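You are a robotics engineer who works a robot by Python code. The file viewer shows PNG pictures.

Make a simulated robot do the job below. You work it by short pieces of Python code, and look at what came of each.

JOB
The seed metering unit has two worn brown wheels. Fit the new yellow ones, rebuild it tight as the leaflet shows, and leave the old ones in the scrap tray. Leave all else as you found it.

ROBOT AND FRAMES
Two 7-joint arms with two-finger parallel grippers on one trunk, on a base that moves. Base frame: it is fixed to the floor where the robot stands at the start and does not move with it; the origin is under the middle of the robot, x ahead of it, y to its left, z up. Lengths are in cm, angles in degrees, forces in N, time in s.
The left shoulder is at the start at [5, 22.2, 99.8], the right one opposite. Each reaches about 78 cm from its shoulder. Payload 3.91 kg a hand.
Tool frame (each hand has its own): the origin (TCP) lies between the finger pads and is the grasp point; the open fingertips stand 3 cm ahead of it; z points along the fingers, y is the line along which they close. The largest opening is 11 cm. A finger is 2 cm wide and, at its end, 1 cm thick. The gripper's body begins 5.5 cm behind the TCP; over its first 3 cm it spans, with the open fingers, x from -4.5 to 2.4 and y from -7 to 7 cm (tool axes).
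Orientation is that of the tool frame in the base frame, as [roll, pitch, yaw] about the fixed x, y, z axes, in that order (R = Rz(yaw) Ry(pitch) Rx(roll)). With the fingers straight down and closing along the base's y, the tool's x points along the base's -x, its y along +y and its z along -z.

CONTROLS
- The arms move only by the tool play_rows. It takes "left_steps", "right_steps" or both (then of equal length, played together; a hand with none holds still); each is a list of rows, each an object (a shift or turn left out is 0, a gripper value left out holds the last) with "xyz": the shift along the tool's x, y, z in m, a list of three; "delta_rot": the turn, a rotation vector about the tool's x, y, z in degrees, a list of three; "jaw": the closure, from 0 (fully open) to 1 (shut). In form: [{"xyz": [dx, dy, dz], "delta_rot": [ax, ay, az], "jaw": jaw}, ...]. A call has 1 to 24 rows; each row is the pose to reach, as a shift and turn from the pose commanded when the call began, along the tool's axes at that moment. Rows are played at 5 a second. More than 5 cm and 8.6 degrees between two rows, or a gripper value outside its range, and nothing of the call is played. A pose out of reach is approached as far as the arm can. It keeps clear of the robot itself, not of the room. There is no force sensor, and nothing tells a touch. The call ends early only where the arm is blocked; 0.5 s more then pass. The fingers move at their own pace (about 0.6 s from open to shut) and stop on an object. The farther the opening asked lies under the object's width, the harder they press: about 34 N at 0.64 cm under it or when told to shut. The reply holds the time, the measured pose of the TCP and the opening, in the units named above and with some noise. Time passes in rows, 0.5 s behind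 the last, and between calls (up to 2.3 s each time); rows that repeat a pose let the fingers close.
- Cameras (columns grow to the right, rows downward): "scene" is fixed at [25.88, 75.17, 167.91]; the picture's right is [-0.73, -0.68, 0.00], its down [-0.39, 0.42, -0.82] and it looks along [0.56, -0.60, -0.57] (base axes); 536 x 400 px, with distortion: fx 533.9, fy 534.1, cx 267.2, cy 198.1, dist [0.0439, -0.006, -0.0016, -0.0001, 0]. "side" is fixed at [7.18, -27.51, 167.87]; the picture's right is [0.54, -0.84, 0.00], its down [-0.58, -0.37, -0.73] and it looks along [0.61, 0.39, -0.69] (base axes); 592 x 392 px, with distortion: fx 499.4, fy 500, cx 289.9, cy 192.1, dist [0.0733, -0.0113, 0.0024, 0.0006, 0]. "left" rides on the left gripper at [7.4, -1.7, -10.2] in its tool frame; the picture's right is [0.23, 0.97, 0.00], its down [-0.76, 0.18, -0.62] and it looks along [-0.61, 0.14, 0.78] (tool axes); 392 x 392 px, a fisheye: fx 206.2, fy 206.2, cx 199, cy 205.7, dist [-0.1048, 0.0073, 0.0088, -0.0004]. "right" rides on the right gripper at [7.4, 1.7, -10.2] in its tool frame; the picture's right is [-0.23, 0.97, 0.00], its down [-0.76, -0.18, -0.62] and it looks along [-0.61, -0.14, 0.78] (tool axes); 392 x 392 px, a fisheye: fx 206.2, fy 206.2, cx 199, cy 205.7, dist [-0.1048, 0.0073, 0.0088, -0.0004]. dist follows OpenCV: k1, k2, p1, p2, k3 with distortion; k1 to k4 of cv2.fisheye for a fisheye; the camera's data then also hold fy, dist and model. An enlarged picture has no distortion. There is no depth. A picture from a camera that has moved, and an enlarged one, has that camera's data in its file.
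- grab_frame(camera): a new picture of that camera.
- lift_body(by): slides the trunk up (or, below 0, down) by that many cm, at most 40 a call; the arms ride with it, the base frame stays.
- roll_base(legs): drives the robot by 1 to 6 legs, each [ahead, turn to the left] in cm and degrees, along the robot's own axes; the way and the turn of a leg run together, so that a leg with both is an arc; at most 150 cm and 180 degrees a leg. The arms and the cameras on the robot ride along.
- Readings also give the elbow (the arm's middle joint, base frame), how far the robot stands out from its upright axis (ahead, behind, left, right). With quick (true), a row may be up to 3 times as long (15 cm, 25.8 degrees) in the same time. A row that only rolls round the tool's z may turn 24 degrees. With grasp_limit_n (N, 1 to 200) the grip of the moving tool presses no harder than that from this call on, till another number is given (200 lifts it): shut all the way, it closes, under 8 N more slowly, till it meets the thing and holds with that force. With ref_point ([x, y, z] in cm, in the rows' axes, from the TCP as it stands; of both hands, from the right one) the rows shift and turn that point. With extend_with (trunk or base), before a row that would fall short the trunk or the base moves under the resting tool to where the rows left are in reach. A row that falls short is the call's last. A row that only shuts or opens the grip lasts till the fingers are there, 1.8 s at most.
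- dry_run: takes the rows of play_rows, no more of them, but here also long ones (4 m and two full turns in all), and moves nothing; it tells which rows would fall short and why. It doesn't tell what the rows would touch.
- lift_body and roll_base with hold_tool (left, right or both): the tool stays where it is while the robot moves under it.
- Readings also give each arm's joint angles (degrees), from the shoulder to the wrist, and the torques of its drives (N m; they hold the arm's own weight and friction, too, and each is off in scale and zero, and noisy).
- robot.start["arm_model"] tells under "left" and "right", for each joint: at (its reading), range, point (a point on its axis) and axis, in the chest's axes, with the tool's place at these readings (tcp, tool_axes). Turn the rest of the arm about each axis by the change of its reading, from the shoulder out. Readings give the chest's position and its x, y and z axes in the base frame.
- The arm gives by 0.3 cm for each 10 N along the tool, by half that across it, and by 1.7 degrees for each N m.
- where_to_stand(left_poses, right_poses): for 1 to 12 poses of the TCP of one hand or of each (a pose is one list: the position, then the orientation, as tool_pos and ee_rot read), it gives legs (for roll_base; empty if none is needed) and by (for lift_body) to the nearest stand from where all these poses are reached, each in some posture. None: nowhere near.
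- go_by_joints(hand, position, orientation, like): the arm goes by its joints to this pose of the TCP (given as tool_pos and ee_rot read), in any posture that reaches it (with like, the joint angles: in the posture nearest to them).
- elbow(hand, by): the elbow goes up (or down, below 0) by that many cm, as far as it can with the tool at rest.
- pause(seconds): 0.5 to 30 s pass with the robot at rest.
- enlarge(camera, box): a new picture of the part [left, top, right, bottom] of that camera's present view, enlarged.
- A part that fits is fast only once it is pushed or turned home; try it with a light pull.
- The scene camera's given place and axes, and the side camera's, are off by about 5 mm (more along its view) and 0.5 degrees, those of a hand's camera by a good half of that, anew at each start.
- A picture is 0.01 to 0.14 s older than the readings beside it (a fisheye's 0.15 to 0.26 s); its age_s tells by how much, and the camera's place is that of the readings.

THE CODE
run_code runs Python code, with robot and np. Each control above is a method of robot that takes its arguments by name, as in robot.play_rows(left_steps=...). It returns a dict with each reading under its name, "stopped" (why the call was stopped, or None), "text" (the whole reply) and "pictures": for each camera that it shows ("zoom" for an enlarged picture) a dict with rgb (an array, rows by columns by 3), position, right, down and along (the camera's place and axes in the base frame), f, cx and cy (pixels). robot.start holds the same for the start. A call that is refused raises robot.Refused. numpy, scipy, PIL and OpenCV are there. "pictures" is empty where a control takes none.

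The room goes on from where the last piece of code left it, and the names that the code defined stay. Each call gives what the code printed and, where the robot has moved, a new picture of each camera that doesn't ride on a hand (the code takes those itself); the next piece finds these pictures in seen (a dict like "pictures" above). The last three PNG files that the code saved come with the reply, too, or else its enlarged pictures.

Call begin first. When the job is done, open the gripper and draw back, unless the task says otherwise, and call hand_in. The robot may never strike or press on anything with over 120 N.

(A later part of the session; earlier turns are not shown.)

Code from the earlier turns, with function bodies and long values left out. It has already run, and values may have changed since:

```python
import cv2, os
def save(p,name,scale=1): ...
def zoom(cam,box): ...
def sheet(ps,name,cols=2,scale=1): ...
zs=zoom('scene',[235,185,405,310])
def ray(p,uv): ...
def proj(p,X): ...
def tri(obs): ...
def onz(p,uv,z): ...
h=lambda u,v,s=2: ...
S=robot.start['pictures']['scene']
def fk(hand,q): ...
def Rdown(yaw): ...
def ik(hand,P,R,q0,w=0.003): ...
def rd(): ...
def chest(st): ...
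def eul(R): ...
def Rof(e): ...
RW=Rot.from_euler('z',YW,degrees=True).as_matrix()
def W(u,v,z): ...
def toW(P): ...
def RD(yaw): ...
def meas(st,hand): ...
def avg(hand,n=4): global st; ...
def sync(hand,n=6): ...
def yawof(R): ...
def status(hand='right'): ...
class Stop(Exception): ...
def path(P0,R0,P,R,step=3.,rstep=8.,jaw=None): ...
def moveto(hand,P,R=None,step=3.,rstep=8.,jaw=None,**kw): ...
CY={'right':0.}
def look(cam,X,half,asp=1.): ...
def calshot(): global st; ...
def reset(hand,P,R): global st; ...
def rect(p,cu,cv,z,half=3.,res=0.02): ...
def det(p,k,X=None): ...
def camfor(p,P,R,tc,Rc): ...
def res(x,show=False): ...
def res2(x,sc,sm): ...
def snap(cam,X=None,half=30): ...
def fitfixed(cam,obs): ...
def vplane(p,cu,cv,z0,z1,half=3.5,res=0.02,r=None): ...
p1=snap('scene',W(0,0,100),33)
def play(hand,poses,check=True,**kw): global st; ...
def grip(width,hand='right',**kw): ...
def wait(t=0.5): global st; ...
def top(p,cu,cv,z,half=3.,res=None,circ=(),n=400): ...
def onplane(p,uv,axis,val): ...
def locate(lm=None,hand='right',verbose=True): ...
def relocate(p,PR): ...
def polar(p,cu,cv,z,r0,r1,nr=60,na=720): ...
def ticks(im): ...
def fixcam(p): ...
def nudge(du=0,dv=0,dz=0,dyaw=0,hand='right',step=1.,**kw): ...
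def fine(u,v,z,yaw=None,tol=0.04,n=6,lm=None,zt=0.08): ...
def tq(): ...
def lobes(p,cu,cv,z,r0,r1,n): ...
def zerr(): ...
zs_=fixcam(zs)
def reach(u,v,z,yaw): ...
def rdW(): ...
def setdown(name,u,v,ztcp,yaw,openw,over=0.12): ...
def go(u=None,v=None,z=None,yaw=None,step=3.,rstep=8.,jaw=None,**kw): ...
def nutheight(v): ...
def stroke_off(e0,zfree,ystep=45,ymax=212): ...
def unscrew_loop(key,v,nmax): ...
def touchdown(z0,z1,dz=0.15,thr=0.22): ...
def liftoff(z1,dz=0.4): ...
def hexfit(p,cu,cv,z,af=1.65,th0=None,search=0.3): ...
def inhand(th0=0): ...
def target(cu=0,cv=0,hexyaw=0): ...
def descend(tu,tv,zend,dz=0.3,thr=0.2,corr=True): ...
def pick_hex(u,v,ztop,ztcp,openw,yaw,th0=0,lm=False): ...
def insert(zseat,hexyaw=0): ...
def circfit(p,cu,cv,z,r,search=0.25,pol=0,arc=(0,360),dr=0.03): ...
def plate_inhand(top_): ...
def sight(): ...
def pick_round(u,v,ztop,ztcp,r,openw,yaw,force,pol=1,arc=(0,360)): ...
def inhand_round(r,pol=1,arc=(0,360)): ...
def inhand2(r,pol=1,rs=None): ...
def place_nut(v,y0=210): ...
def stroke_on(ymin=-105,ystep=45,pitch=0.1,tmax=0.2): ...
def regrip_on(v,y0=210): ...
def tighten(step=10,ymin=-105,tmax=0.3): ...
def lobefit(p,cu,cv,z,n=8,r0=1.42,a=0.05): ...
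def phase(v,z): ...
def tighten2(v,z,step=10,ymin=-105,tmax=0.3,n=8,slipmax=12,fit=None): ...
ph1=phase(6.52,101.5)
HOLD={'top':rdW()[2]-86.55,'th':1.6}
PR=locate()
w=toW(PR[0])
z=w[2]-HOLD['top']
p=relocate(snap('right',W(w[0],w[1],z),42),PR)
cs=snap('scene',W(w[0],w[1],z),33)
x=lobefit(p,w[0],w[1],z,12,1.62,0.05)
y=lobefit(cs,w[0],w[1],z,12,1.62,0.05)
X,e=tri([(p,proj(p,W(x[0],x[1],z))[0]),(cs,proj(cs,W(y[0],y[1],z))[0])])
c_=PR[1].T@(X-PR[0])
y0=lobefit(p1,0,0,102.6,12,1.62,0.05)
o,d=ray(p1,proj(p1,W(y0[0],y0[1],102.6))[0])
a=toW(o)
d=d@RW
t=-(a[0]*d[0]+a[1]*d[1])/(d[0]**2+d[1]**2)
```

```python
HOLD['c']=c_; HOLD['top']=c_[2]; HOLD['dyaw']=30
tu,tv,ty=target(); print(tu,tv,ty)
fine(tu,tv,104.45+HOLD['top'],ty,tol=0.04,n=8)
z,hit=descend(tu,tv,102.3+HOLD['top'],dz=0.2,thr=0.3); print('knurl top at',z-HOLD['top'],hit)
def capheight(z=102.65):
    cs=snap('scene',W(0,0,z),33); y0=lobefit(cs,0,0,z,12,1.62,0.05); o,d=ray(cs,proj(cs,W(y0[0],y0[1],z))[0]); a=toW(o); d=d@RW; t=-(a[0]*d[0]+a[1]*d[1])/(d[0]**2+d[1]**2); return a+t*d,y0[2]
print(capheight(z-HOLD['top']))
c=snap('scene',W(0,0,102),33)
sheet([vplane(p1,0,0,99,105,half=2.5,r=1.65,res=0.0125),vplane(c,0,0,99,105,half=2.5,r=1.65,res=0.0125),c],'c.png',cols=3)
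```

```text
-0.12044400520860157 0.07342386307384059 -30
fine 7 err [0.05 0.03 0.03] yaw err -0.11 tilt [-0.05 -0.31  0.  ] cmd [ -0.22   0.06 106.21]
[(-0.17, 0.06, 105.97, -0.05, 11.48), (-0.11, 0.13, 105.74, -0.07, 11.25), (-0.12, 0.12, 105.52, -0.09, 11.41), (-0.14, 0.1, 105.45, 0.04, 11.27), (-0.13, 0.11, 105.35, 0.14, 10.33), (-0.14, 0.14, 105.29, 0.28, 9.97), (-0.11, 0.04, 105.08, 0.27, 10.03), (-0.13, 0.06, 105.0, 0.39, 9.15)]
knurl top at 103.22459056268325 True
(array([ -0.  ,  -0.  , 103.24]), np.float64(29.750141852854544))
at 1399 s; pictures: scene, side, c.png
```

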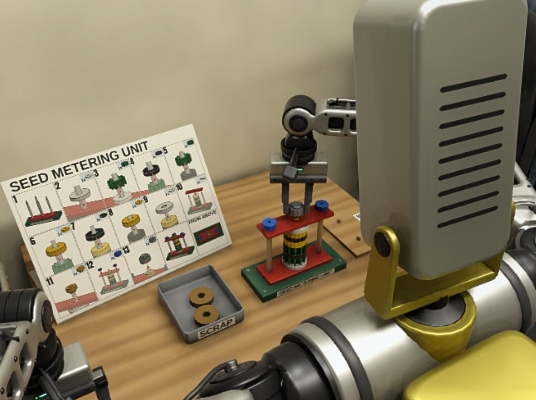

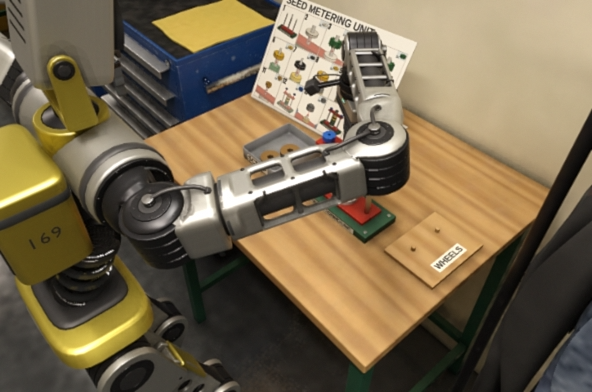

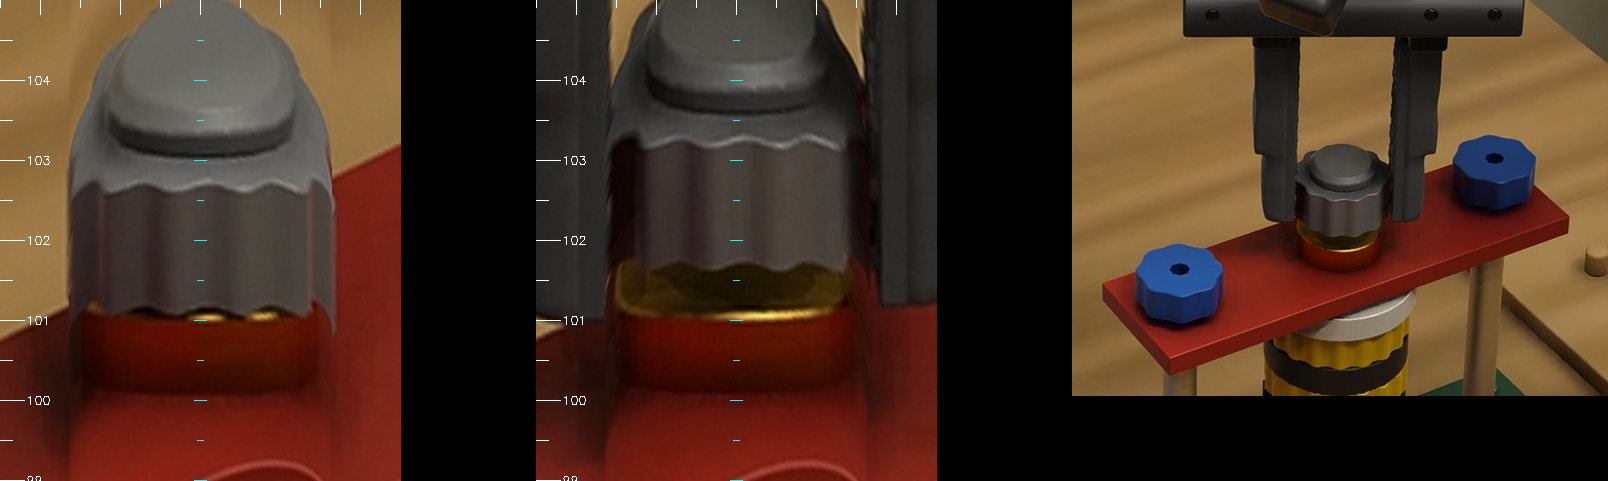

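```python
last=None; stuck=0
for k in range(12):
    nudge(dz=-0.15); w,e=zerr(); hgt=capheight(w[2]-HOLD['top'])[0][2]; print(w,e,'cap %.2f'%hgt,tq())
    stuck=stuck+1 if last is not None and last-hgt<0.015 else 0; last=hgt
    if e[2]>1.1 or (stuck>=3 and hgt<102.7): break
c=snap('scene',W(0,0,102),33)
sheet([vplane(p1,0,0,99,105,half=2.5,r=1.65,res=0.0125),vplane(c,0,0,99,105,half=2.5,r=1.65,res=0.0125),c],'c.png',cols=3)
```

```text
[ -0.13   0.03 104.95] [0.04 0.01 0.49] cap 103.17 [ 8.32 -0.61  3.09 -0.46 -0.28  0.81 -0.02]
[ -0.14   0.05 104.89] [0.02 0.03 0.58] cap 103.12 [ 7.75 -0.43  2.64 -0.27 -0.29  0.89  0.01]
[ -0.13   0.05 104.84] [0.03 0.03 0.67] cap 103.06 [ 6.89 -0.69  2.49 -0.4  -0.21  1.01 -0.06]
[ -0.14   0.06 104.46] [0.02 0.04 0.45] cap 102.68 [ 7.55 -0.73  3.23 -0.48 -0.2   0.95 -0.06]
[ -0.14   0.05 104.35] [0.02 0.03 0.49] cap 102.58 [ 7.73 -0.88  2.78 -0.31 -0.24  0.96 -0.03]
[ -0.13   0.06 104.3 ] [0.03 0.05 0.59] cap 102.52 [ 7.63 -1.12  2.53 -0.48 -0.24  0.94 -0.01]
[ -0.14   0.07 104.3 ] [0.02 0.06 0.74] cap 102.52 [ 6.6  -1.64  2.21 -0.12 -0.27  1.73  0.01]
[ -0.11   0.14 104.27] [0.06 0.12 0.86] cap 102.45 [ 4.66 -1.78  1.79  0.52  0.12  1.73  0.02]
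[ -0.09   0.07 104.29] [0.08 0.05 1.02] cap 102.51 [ 4.38 -1.86  0.91 -0.13 -0.23  1.34  0.01]
[ -0.08   0.08 104.28] [0.08 0.06 1.17] cap 102.51 [ 3.9  -1.46  0.9  -0.04 -0.22  1.44 -0.02]
at 1408 s; pictures: scene, side, c.png
```

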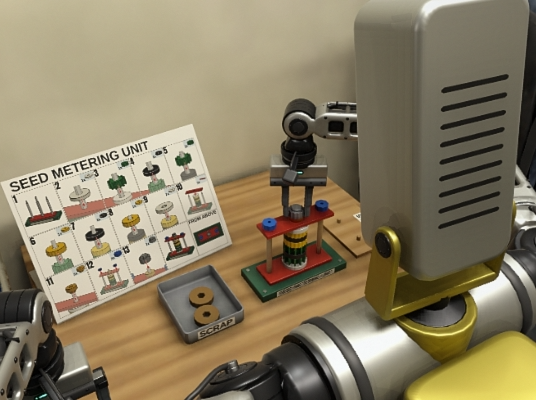

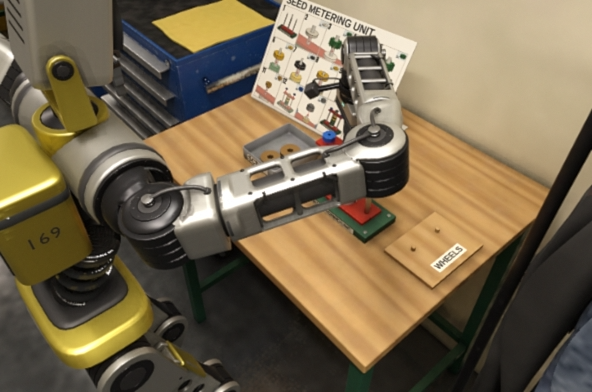

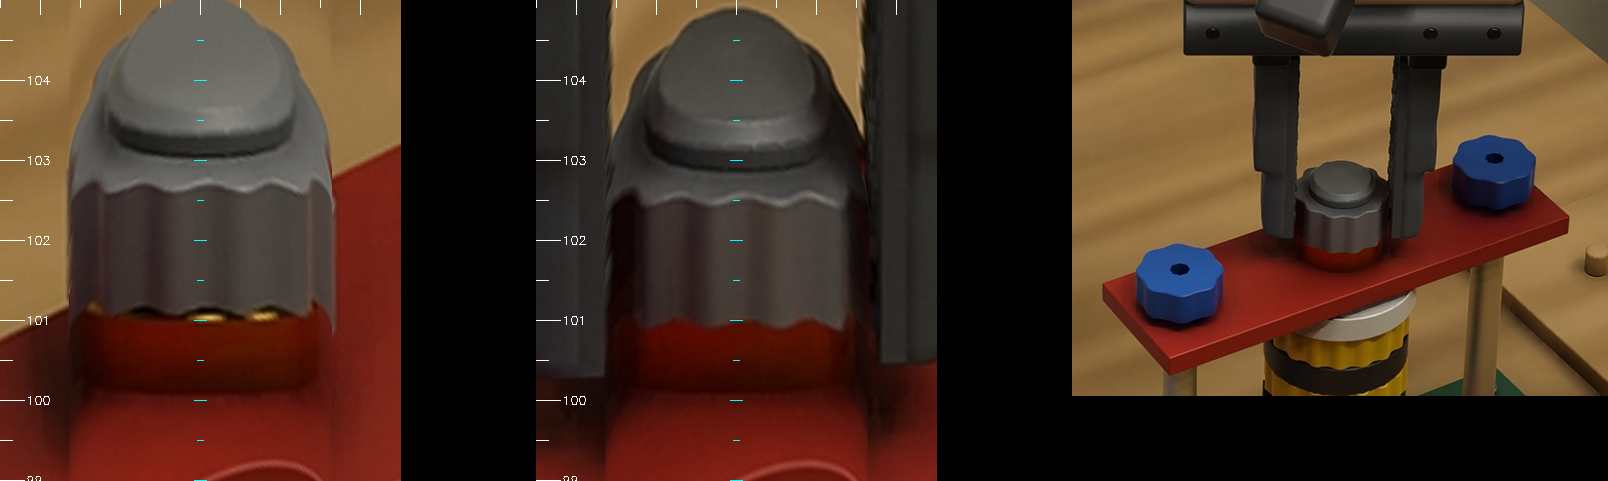

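```python
nudge(dz=-0.0); nudge(dz=1.2,step=0.3); w0,e=zerr(); t0=tq(); print(w0,e,capheight(102.52),t0)
nudge(dz=0.4,step=0.2); w1,e=zerr(); print('pull',w1,e,capheight(102.52),tq()-t0)
nudge(dz=-0.45,step=0.2); grip(3.7); grip(4.7); wait(); print('released',capheight(102.52))
go(z=110,step=1.5); wait(2); print(capheight(102.52),nutheight(6.52),nutheight(-6.52))
c=snap('scene',W(0,0,100),33)
sheet([vplane(p1,0,0,99,105,half=2.5,r=1.65,res=0.0125),vplane(c,0,0,99,105,half=2.5,r=1.65,res=0.0125),c],'c.png',cols=3)
```

```text
[ -0.13   0.09 104.29] [ 0.03  0.07 -0.03] (array([  0.01,   0.01, 102.44]), np.float64(0.2852969261250048)) [10.37  0.33  4.69 -0.92 -0.44  0.29 -0.03]
pull [ -0.12   0.1  104.3 ] [ 0.05  0.08 -0.41] (array([  0.  ,   0.  , 102.47]), np.float64(29.932197204879873)) [ 4.51  0.09  2.1  -0.23  0.06 -0.35  0.03]
released (array([ -0.01,  -0.01, 102.49]), np.float64(29.74390261716673))
(array([ -0.01,  -0.01, 102.5 ]), np.float64(29.95186721533954)) [  0.     6.52 101.51] [ -0.01  -6.53 101.48]
at 1417 s; pictures: scene, side, c.png
```

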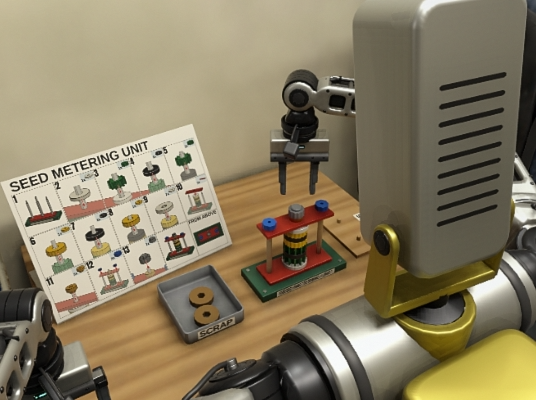

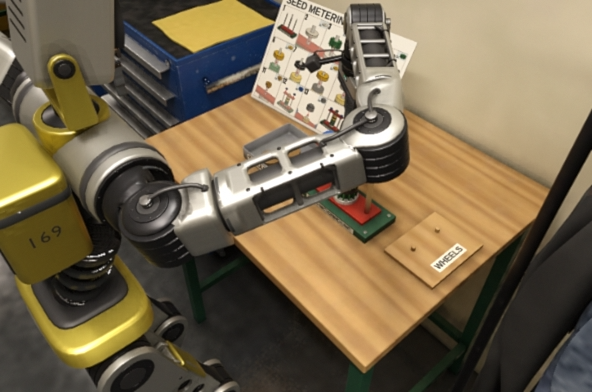

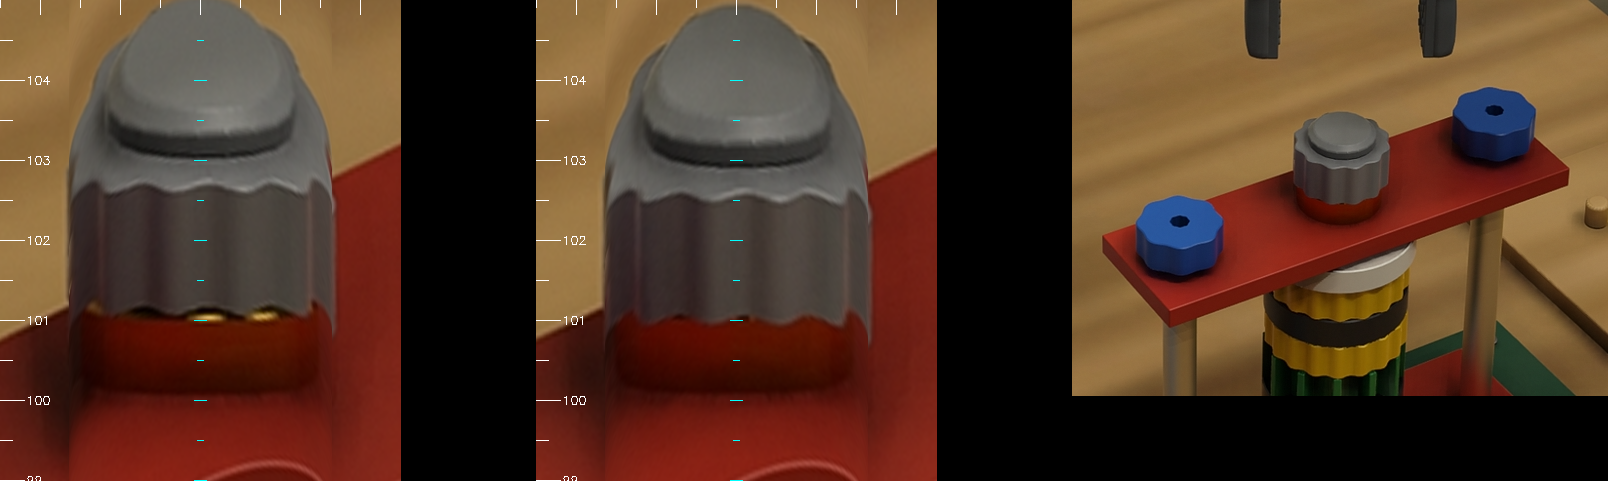

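```python
def capz(cs,z=102.55):
    y0=lobefit(cs,0,0,z,12,1.62,0.05); o,d=ray(cs,proj(cs,W(y0[0],y0[1],z))[0]); a=toW(o); d=d@RW; t=-(a[0]*d[0]+a[1]*d[1])/(d[0]**2+d[1]**2); return (a+t*d)[2]
print('t=0',capz(zs_,102.6),'t=78',capz(p1,102.6),'now',capz(c))
def capshift(ref,now):
    # vertical shift of the cap's top boss in cm, by template matching in the scene picture
    A=[cv2.cvtColor(rect(p,0,0,103.1,2.0,0.01)[0],cv2.COLOR_RGB2GRAY).astype(np.float32) for p in (ref,now)]
    A=[cv2.GaussianBlur(np.log(a+8),(0,0),2)-cv2.GaussianBlur(np.log(a+8),(0,0),10) for a in A]
    T=A[0][110:330,80:290]; m=cv2.matchTemplate(A[1],T,cv2.TM_CCOEFF_NORMED); iy,ix=np.unravel_index(m.argmax(),m.shape)
    du,dv=-(iy-110)*0.01,-(ix-80)*0.01; cw=toW(ref['position']); k=-cw[:2]/(cw[2]-103.1)
    return float(np.dot([du,dv],k)/np.dot(k,k)),float(m.max())
print('shift now',capshift(p1,c))
go(z=104.6,step=1.5); fine(0,0,104.25,-30,tol=0.04); print(grip(0)); w0,e0=zerr()
for k in range(10):
    nudge(dz=0.07 if k else 0.1); go(yaw=-22,rstep=4); go(yaw=-30,rstep=4); w,e=zerr(); s_=capshift(p1,snap('scene',W(0,0,100),33)); print(w,e,s_)
    if s_[0]>-0.085: break
nudge(dz=float(e[2]-e0[2])); grip(3.7); grip(4.7); go(z=110,step=1.5); wait(1)
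c=snap('scene',W(0,0,100),33); print('after',capshift(p1,c),capz(c))
sheet([vplane(p1,0,0,99,105,half=2.5,r=1.65,res=0.0125),vplane(c,0,0,99,105,half=2.5,r=1.65,res=0.0125),c],'c.png',cols=3)
```

```text
t=0 102.65757995013776 t=78 102.63254727517393 now 102.51442615937896
shift now (-0.11577046289435891, 0.9263727068901062)
fine 2 err [-0.03 -0.01 -0.01] yaw err -0.12 tilt [-0.21  0.01 -0.  ] cmd [  0.02  -0.02 104.28]
3.22
[  0.02   0.   104.29] [-0.01  0.02 -0.09] (-0.08981811566459987, 0.7484382390975952)
[  0.04  -0.03 104.33] [ 0.02 -0.01 -0.13] (-0.05387986331379199, 0.7510102987289429)
after (-0.047899326326130615, 0.931628942489624) 102.58499541113731
at 1431 s; pictures: scene, side, c.png
```

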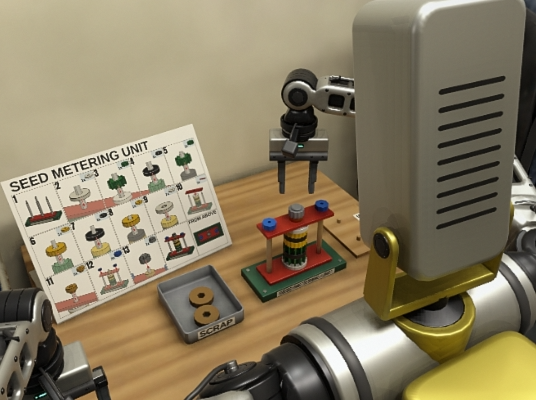

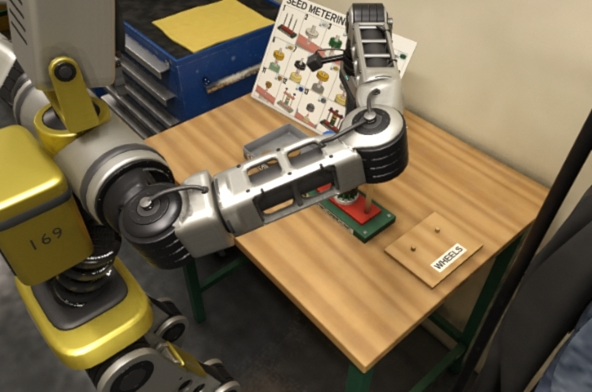

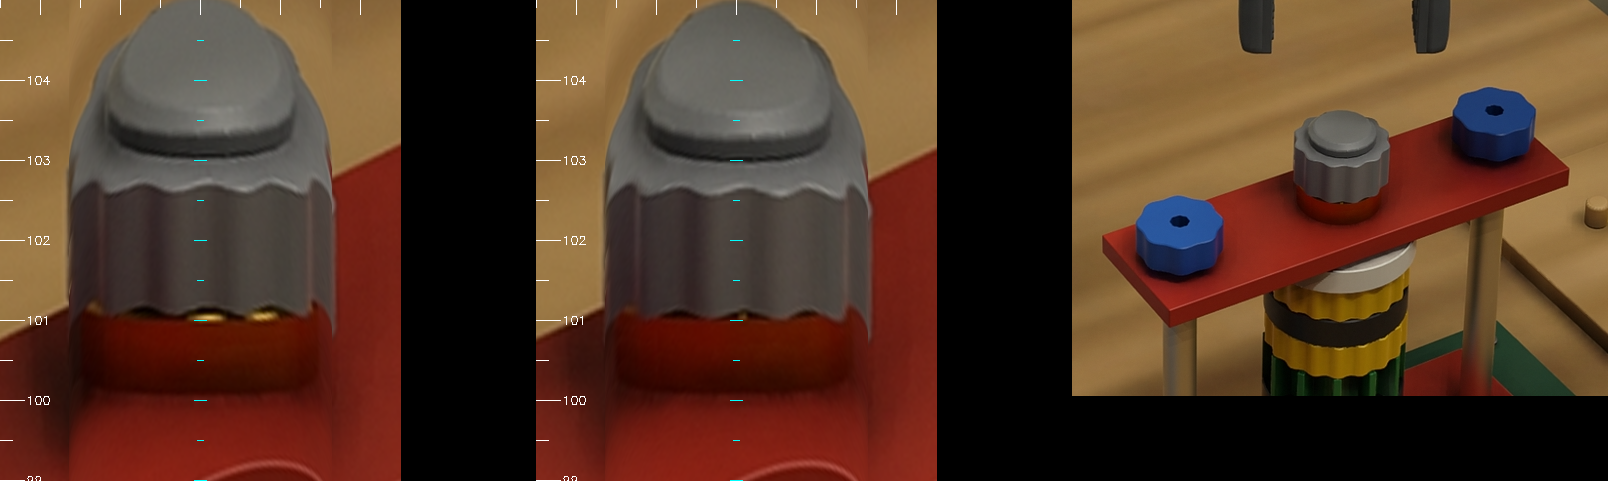

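```python
go(z=116); grip(11); go(-16,-12,118,0); wait(3); print(status())
a=zoom('scene',[150,185,400,350]); b=zoom('scene',[235,185,405,310])
print(capshift(p1,snap('scene',W(0,0,100),33)),nutheight(6.52),nutheight(-6.52))
r=snap('right'); r2=snap('right',W(0,0,94),50)
sheet([a,b,zs['rgb'],r2],'c.png',cols=2,scale=1.3)
now=robot.grab_frame(camera='scene')['pictures']['scene']['rgb']; old=S['rgb']
bl=np.stack([now.mean(2),old.mean(2),old.mean(2)],2).astype(np.uint8)
save({'rgb':bl},'b.png',1.8)
```

```text
right W=[-16.26 -11.92 117.8 ] yaw=0.0 err=[-0.26  0.08 -0.2 ] rerr=[0.1 0.  0. ] w=10.96 q7=58.5 t7=0.02 stop=None
(-0.047899326326130615, 0.928415834903717) [  0.     6.52 101.51] [ -0.01  -6.53 101.48]
at 1438 s; pictures: scene, side, c.png, b.png
```

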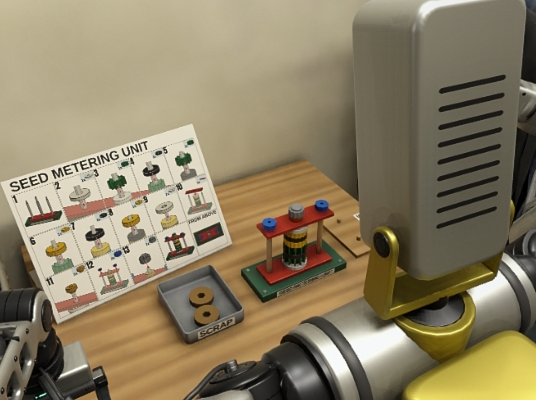

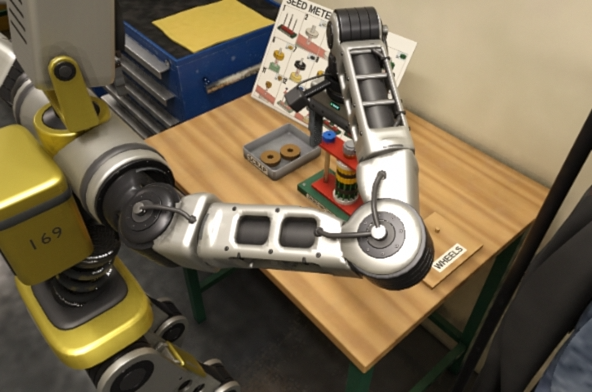

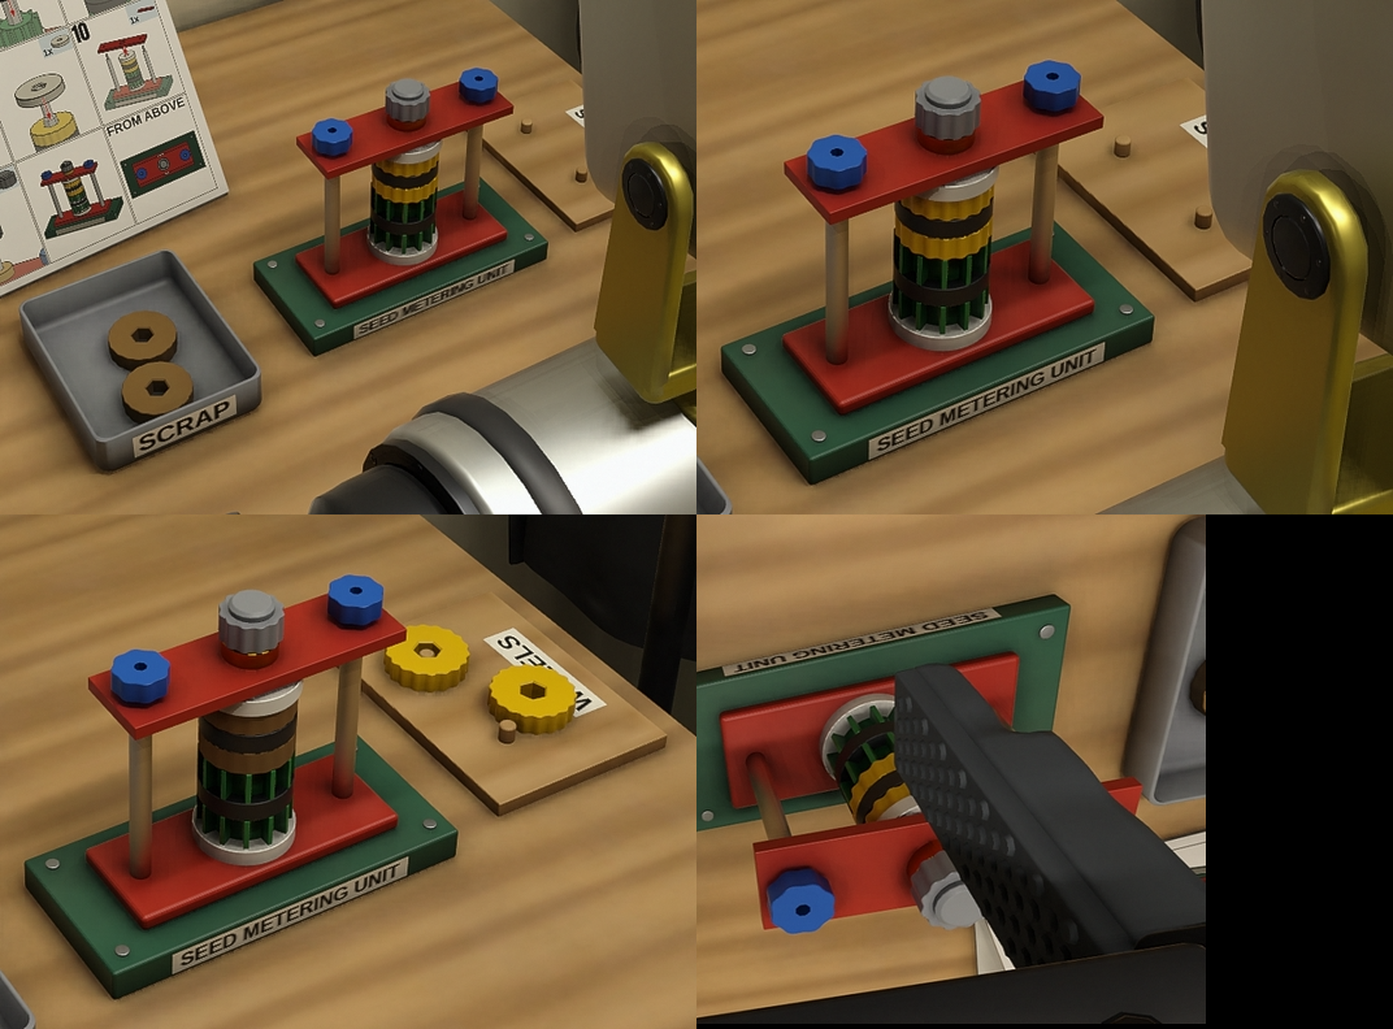

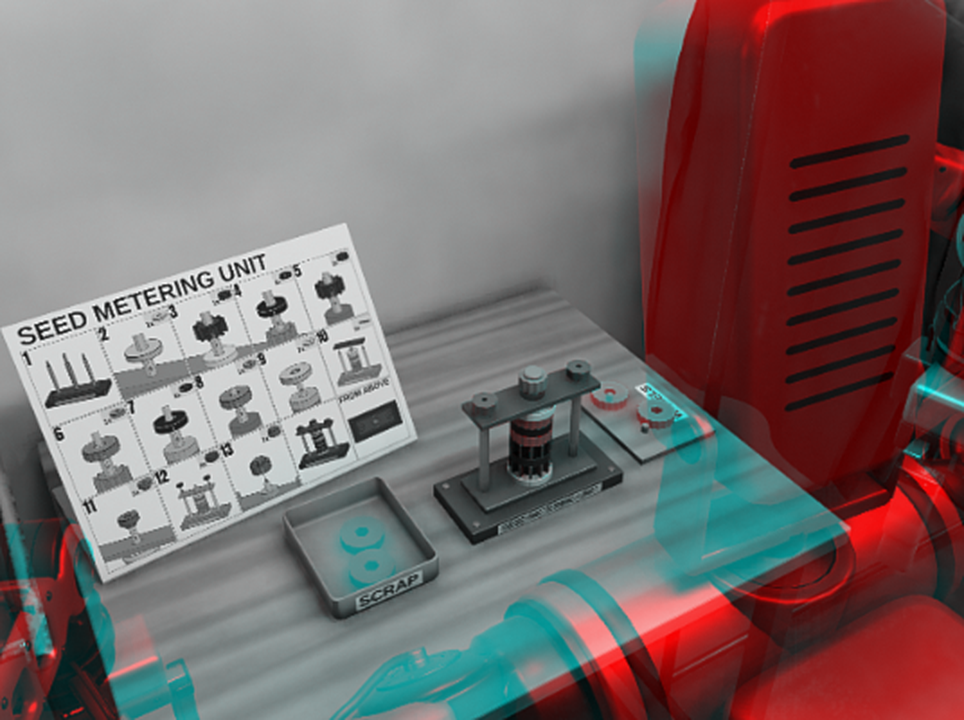

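Request:
hand_in()

```text
Handed in.
```

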